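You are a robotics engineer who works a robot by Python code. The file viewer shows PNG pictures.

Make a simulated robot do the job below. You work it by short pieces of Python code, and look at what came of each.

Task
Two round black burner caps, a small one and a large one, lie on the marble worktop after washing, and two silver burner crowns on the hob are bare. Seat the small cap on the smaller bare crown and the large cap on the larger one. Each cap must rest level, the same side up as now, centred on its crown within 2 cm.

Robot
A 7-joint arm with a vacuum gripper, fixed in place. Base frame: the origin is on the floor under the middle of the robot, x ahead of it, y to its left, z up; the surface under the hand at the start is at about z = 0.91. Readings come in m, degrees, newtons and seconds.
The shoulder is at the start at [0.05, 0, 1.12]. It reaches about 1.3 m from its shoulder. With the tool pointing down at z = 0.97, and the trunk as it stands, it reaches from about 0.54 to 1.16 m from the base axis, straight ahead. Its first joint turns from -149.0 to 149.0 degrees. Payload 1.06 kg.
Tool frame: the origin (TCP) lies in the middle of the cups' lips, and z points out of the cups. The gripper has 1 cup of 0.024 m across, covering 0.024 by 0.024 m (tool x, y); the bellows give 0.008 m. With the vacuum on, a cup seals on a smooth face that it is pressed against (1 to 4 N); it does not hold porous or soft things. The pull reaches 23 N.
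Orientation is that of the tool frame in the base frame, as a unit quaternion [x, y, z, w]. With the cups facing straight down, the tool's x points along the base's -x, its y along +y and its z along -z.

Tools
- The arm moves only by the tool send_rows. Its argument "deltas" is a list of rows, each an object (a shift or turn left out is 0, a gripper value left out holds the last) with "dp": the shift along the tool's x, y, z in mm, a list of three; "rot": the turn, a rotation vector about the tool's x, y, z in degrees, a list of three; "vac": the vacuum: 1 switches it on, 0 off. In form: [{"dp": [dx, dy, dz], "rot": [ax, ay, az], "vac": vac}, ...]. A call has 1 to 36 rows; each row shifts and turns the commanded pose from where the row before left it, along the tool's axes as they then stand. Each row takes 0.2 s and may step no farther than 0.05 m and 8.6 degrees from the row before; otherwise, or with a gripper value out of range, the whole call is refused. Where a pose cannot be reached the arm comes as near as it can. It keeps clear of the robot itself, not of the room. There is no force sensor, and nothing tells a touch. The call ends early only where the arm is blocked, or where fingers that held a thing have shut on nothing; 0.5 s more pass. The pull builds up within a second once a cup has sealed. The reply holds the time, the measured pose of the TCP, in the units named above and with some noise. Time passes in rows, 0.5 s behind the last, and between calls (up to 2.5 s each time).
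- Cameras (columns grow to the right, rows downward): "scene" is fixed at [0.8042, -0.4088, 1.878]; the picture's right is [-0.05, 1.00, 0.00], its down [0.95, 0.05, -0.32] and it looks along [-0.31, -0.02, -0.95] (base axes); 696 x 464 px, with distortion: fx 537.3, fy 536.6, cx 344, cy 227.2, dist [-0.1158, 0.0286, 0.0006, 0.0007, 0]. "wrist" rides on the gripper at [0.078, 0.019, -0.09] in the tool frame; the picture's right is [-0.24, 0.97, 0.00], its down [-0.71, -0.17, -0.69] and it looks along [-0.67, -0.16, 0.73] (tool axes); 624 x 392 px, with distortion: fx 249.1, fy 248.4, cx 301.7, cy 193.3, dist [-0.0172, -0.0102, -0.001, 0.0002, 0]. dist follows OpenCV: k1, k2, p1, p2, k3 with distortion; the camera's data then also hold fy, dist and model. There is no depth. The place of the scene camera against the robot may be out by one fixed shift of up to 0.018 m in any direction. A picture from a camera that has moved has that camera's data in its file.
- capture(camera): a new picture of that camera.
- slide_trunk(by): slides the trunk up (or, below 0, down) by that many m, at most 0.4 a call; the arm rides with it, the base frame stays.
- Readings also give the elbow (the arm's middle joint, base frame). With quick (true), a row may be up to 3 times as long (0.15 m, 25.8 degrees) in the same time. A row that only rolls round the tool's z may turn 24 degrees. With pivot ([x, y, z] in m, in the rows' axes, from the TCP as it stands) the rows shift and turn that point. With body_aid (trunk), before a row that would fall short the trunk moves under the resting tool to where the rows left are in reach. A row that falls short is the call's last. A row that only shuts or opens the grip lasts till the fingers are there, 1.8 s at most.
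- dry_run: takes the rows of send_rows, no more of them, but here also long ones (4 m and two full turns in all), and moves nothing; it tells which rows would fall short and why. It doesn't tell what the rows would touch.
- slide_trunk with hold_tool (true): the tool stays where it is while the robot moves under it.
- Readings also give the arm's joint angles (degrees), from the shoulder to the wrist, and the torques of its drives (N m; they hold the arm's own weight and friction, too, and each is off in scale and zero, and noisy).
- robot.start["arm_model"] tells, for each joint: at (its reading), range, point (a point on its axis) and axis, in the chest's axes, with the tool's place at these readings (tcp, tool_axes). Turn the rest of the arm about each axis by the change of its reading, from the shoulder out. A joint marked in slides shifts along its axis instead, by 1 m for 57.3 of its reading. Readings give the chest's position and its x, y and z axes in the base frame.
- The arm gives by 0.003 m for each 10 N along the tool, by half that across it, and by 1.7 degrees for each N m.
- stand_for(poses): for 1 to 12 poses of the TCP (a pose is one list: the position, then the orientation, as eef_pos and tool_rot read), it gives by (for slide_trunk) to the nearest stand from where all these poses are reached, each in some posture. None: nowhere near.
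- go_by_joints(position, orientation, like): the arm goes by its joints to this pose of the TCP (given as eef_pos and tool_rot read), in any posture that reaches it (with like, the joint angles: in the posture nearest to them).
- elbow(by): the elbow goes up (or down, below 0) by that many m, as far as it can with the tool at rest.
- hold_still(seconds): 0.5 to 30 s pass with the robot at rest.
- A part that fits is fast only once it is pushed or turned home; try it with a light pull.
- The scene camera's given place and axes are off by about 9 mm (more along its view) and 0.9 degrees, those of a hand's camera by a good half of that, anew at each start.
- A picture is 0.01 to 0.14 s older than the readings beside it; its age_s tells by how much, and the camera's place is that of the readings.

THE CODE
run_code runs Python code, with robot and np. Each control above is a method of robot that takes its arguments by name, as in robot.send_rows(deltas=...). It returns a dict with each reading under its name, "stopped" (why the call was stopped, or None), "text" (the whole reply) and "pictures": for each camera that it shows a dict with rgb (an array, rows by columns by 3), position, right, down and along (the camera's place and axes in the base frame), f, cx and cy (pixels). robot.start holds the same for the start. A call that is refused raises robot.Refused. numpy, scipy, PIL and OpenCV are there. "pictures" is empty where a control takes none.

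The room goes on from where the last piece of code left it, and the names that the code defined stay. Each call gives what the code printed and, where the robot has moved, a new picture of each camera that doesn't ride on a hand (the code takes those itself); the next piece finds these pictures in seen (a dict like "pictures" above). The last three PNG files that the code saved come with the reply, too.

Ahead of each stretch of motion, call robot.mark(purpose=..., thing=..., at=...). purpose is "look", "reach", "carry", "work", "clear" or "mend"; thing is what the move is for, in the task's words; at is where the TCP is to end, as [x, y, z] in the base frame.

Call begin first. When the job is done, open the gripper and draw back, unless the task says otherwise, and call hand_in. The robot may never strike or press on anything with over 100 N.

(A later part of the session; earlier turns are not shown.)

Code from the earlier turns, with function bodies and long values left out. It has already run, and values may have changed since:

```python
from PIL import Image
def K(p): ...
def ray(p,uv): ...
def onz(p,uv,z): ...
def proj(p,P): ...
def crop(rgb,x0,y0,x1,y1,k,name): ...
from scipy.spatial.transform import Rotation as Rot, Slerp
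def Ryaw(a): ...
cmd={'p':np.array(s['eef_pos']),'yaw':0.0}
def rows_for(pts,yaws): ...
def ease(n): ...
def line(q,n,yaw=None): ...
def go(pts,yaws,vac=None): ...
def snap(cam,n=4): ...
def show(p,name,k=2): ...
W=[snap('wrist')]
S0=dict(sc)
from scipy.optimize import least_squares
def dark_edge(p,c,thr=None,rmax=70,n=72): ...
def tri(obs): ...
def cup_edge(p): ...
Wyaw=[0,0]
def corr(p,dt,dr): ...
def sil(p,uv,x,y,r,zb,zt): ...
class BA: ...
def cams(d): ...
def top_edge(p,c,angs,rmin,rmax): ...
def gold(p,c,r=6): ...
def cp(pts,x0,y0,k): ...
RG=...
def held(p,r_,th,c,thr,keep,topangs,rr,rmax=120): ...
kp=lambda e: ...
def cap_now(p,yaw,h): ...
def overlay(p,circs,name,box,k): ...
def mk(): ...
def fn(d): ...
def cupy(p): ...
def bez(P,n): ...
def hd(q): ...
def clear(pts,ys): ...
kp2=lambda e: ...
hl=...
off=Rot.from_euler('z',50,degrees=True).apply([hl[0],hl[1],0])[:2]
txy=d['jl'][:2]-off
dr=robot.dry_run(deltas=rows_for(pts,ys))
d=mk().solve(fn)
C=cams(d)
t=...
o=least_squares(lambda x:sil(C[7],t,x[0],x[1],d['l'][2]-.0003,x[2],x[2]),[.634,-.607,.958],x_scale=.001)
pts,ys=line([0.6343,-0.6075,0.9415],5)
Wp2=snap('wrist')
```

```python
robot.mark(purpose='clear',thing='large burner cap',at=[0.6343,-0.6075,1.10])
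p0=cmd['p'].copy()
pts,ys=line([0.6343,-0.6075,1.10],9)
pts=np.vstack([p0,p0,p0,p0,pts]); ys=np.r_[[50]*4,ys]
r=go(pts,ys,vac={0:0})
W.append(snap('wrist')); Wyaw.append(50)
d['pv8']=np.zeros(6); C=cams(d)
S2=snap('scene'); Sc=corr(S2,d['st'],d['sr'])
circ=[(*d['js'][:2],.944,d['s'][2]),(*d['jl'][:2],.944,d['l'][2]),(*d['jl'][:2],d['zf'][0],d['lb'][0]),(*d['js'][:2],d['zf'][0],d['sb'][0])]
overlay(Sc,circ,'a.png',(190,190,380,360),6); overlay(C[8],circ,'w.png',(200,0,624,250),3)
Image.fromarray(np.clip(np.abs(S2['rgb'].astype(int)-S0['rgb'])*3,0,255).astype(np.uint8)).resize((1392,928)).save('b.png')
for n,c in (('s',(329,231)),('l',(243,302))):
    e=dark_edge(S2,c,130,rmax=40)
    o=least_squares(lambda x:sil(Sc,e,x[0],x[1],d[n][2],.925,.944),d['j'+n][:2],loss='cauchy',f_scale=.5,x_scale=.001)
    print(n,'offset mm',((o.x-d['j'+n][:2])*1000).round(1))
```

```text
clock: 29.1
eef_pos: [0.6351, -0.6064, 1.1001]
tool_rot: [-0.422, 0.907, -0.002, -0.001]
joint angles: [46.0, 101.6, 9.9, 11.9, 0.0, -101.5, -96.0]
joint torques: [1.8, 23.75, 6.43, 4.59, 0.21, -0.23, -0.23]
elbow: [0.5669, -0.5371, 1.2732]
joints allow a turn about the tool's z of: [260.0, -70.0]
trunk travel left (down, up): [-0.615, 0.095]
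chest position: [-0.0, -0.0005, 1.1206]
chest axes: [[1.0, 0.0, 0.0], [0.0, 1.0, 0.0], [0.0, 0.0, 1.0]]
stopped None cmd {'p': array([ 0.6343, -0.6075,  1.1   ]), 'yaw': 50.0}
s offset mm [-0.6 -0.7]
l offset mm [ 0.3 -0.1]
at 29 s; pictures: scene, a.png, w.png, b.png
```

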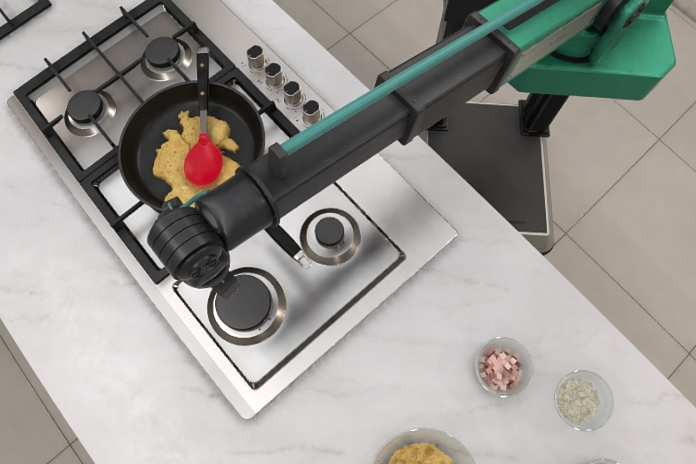

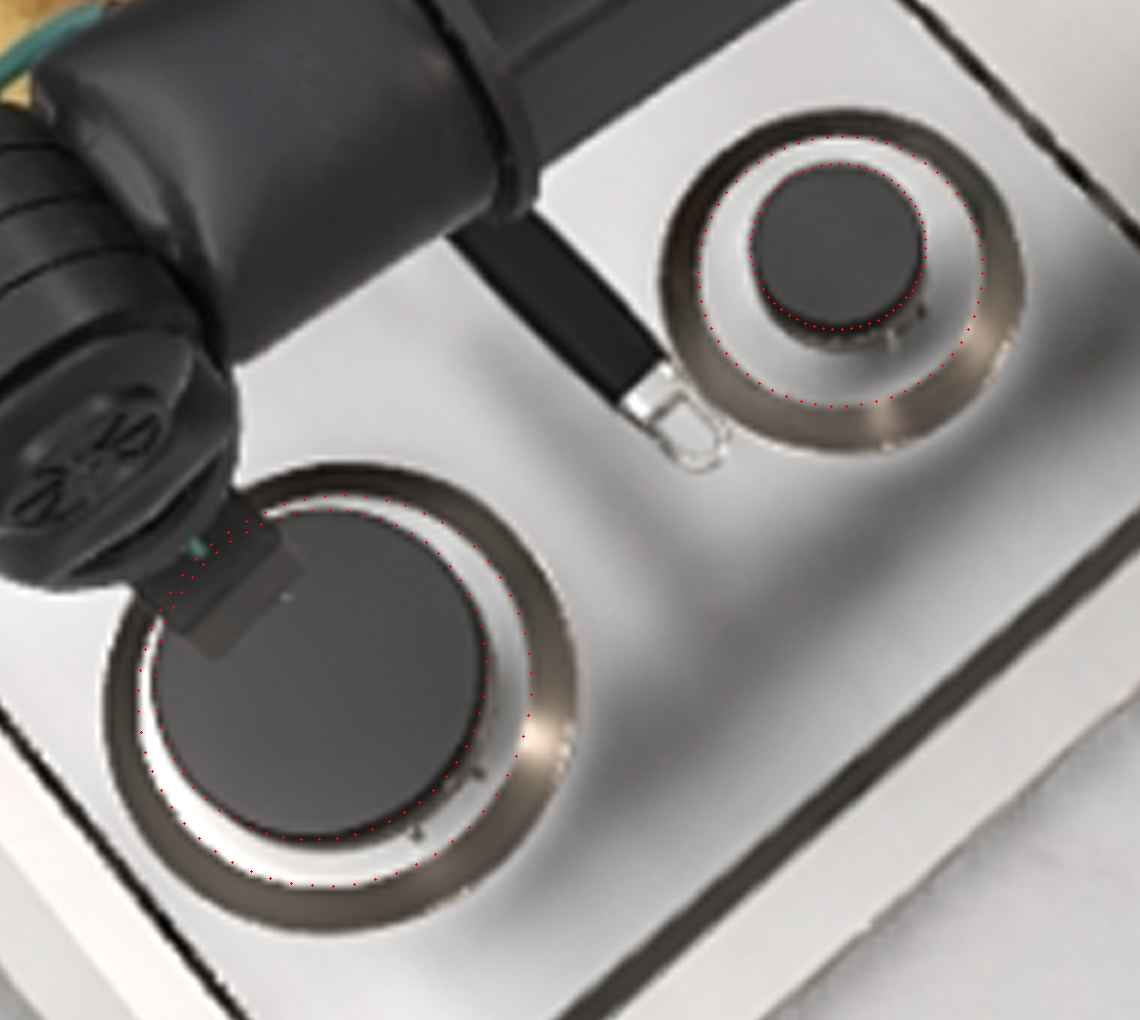

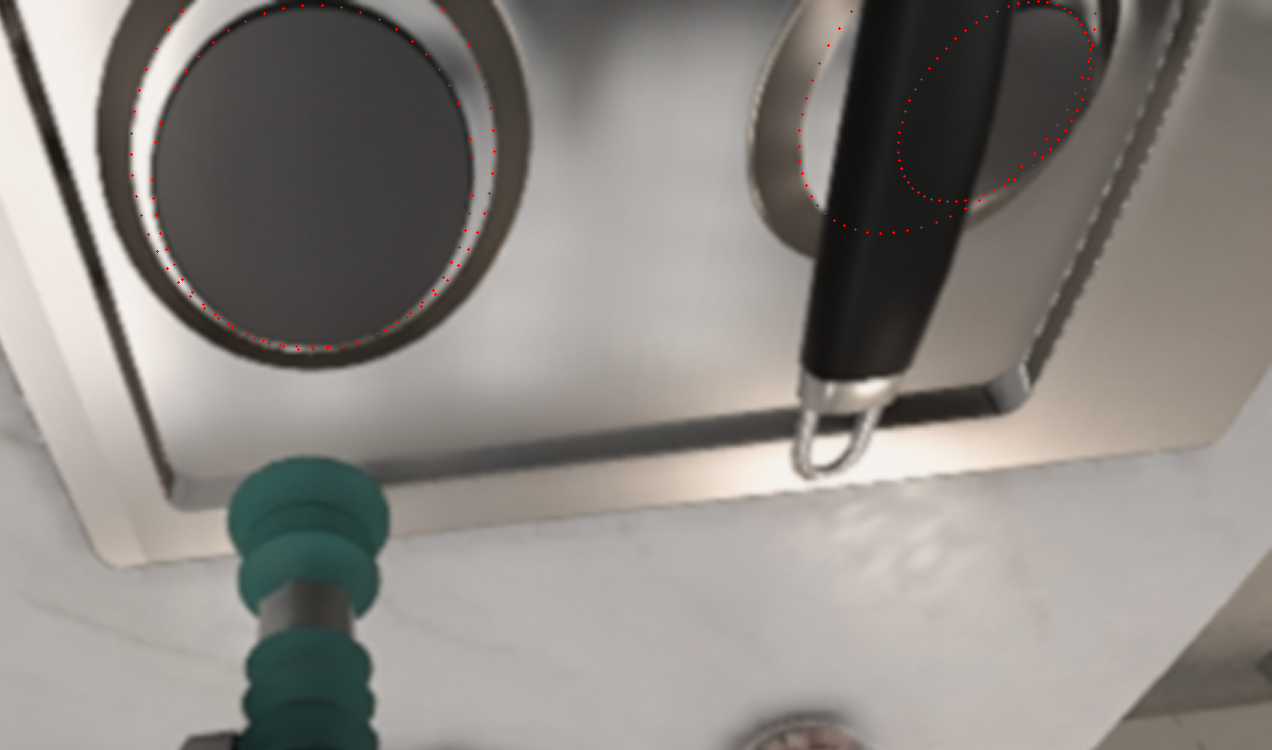

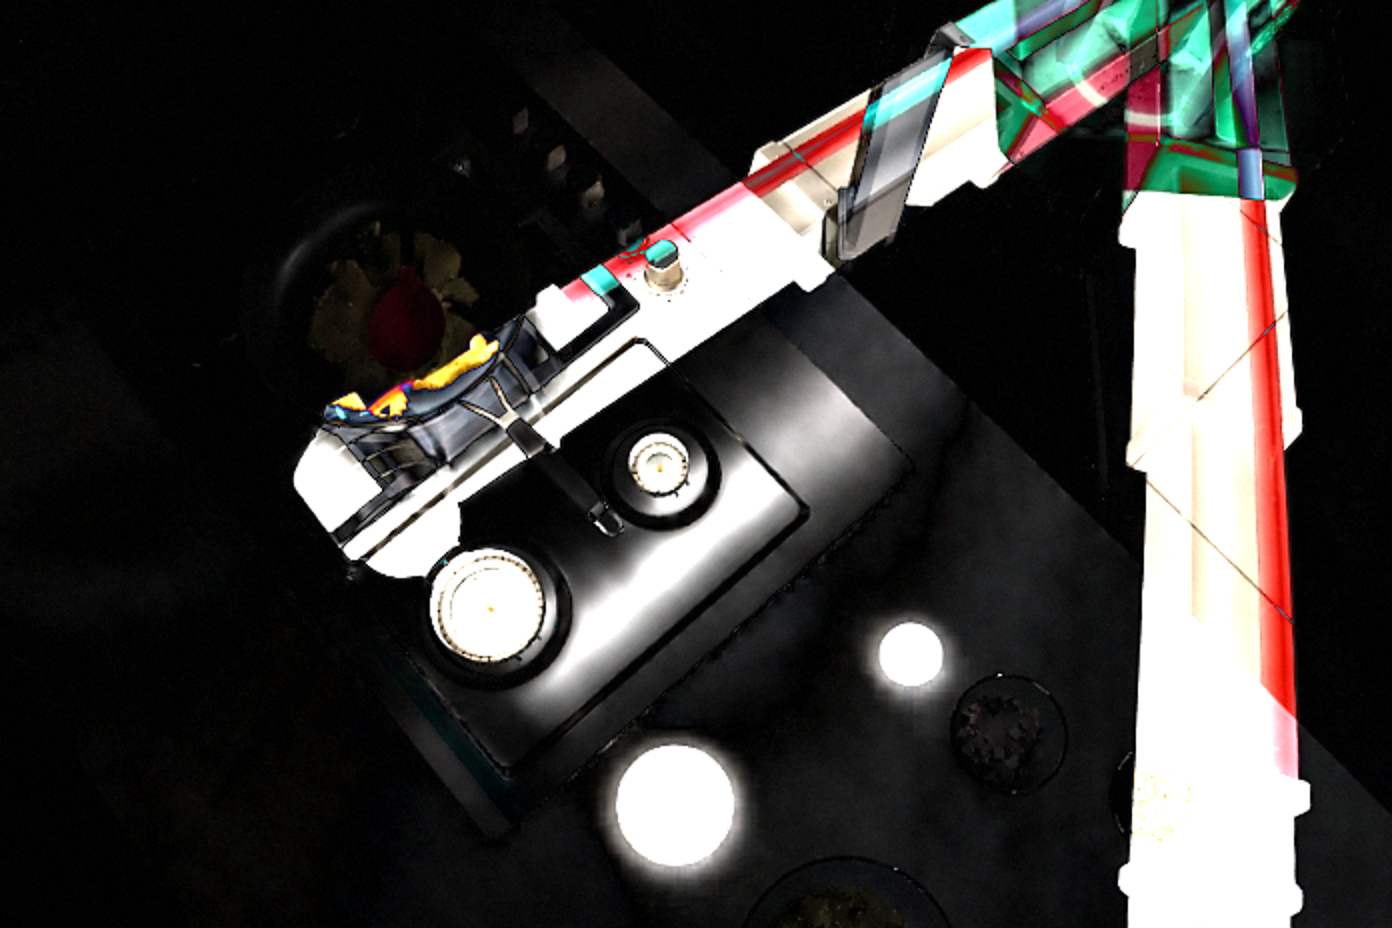

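Request:
hand_in()

```text
Handed in.
```

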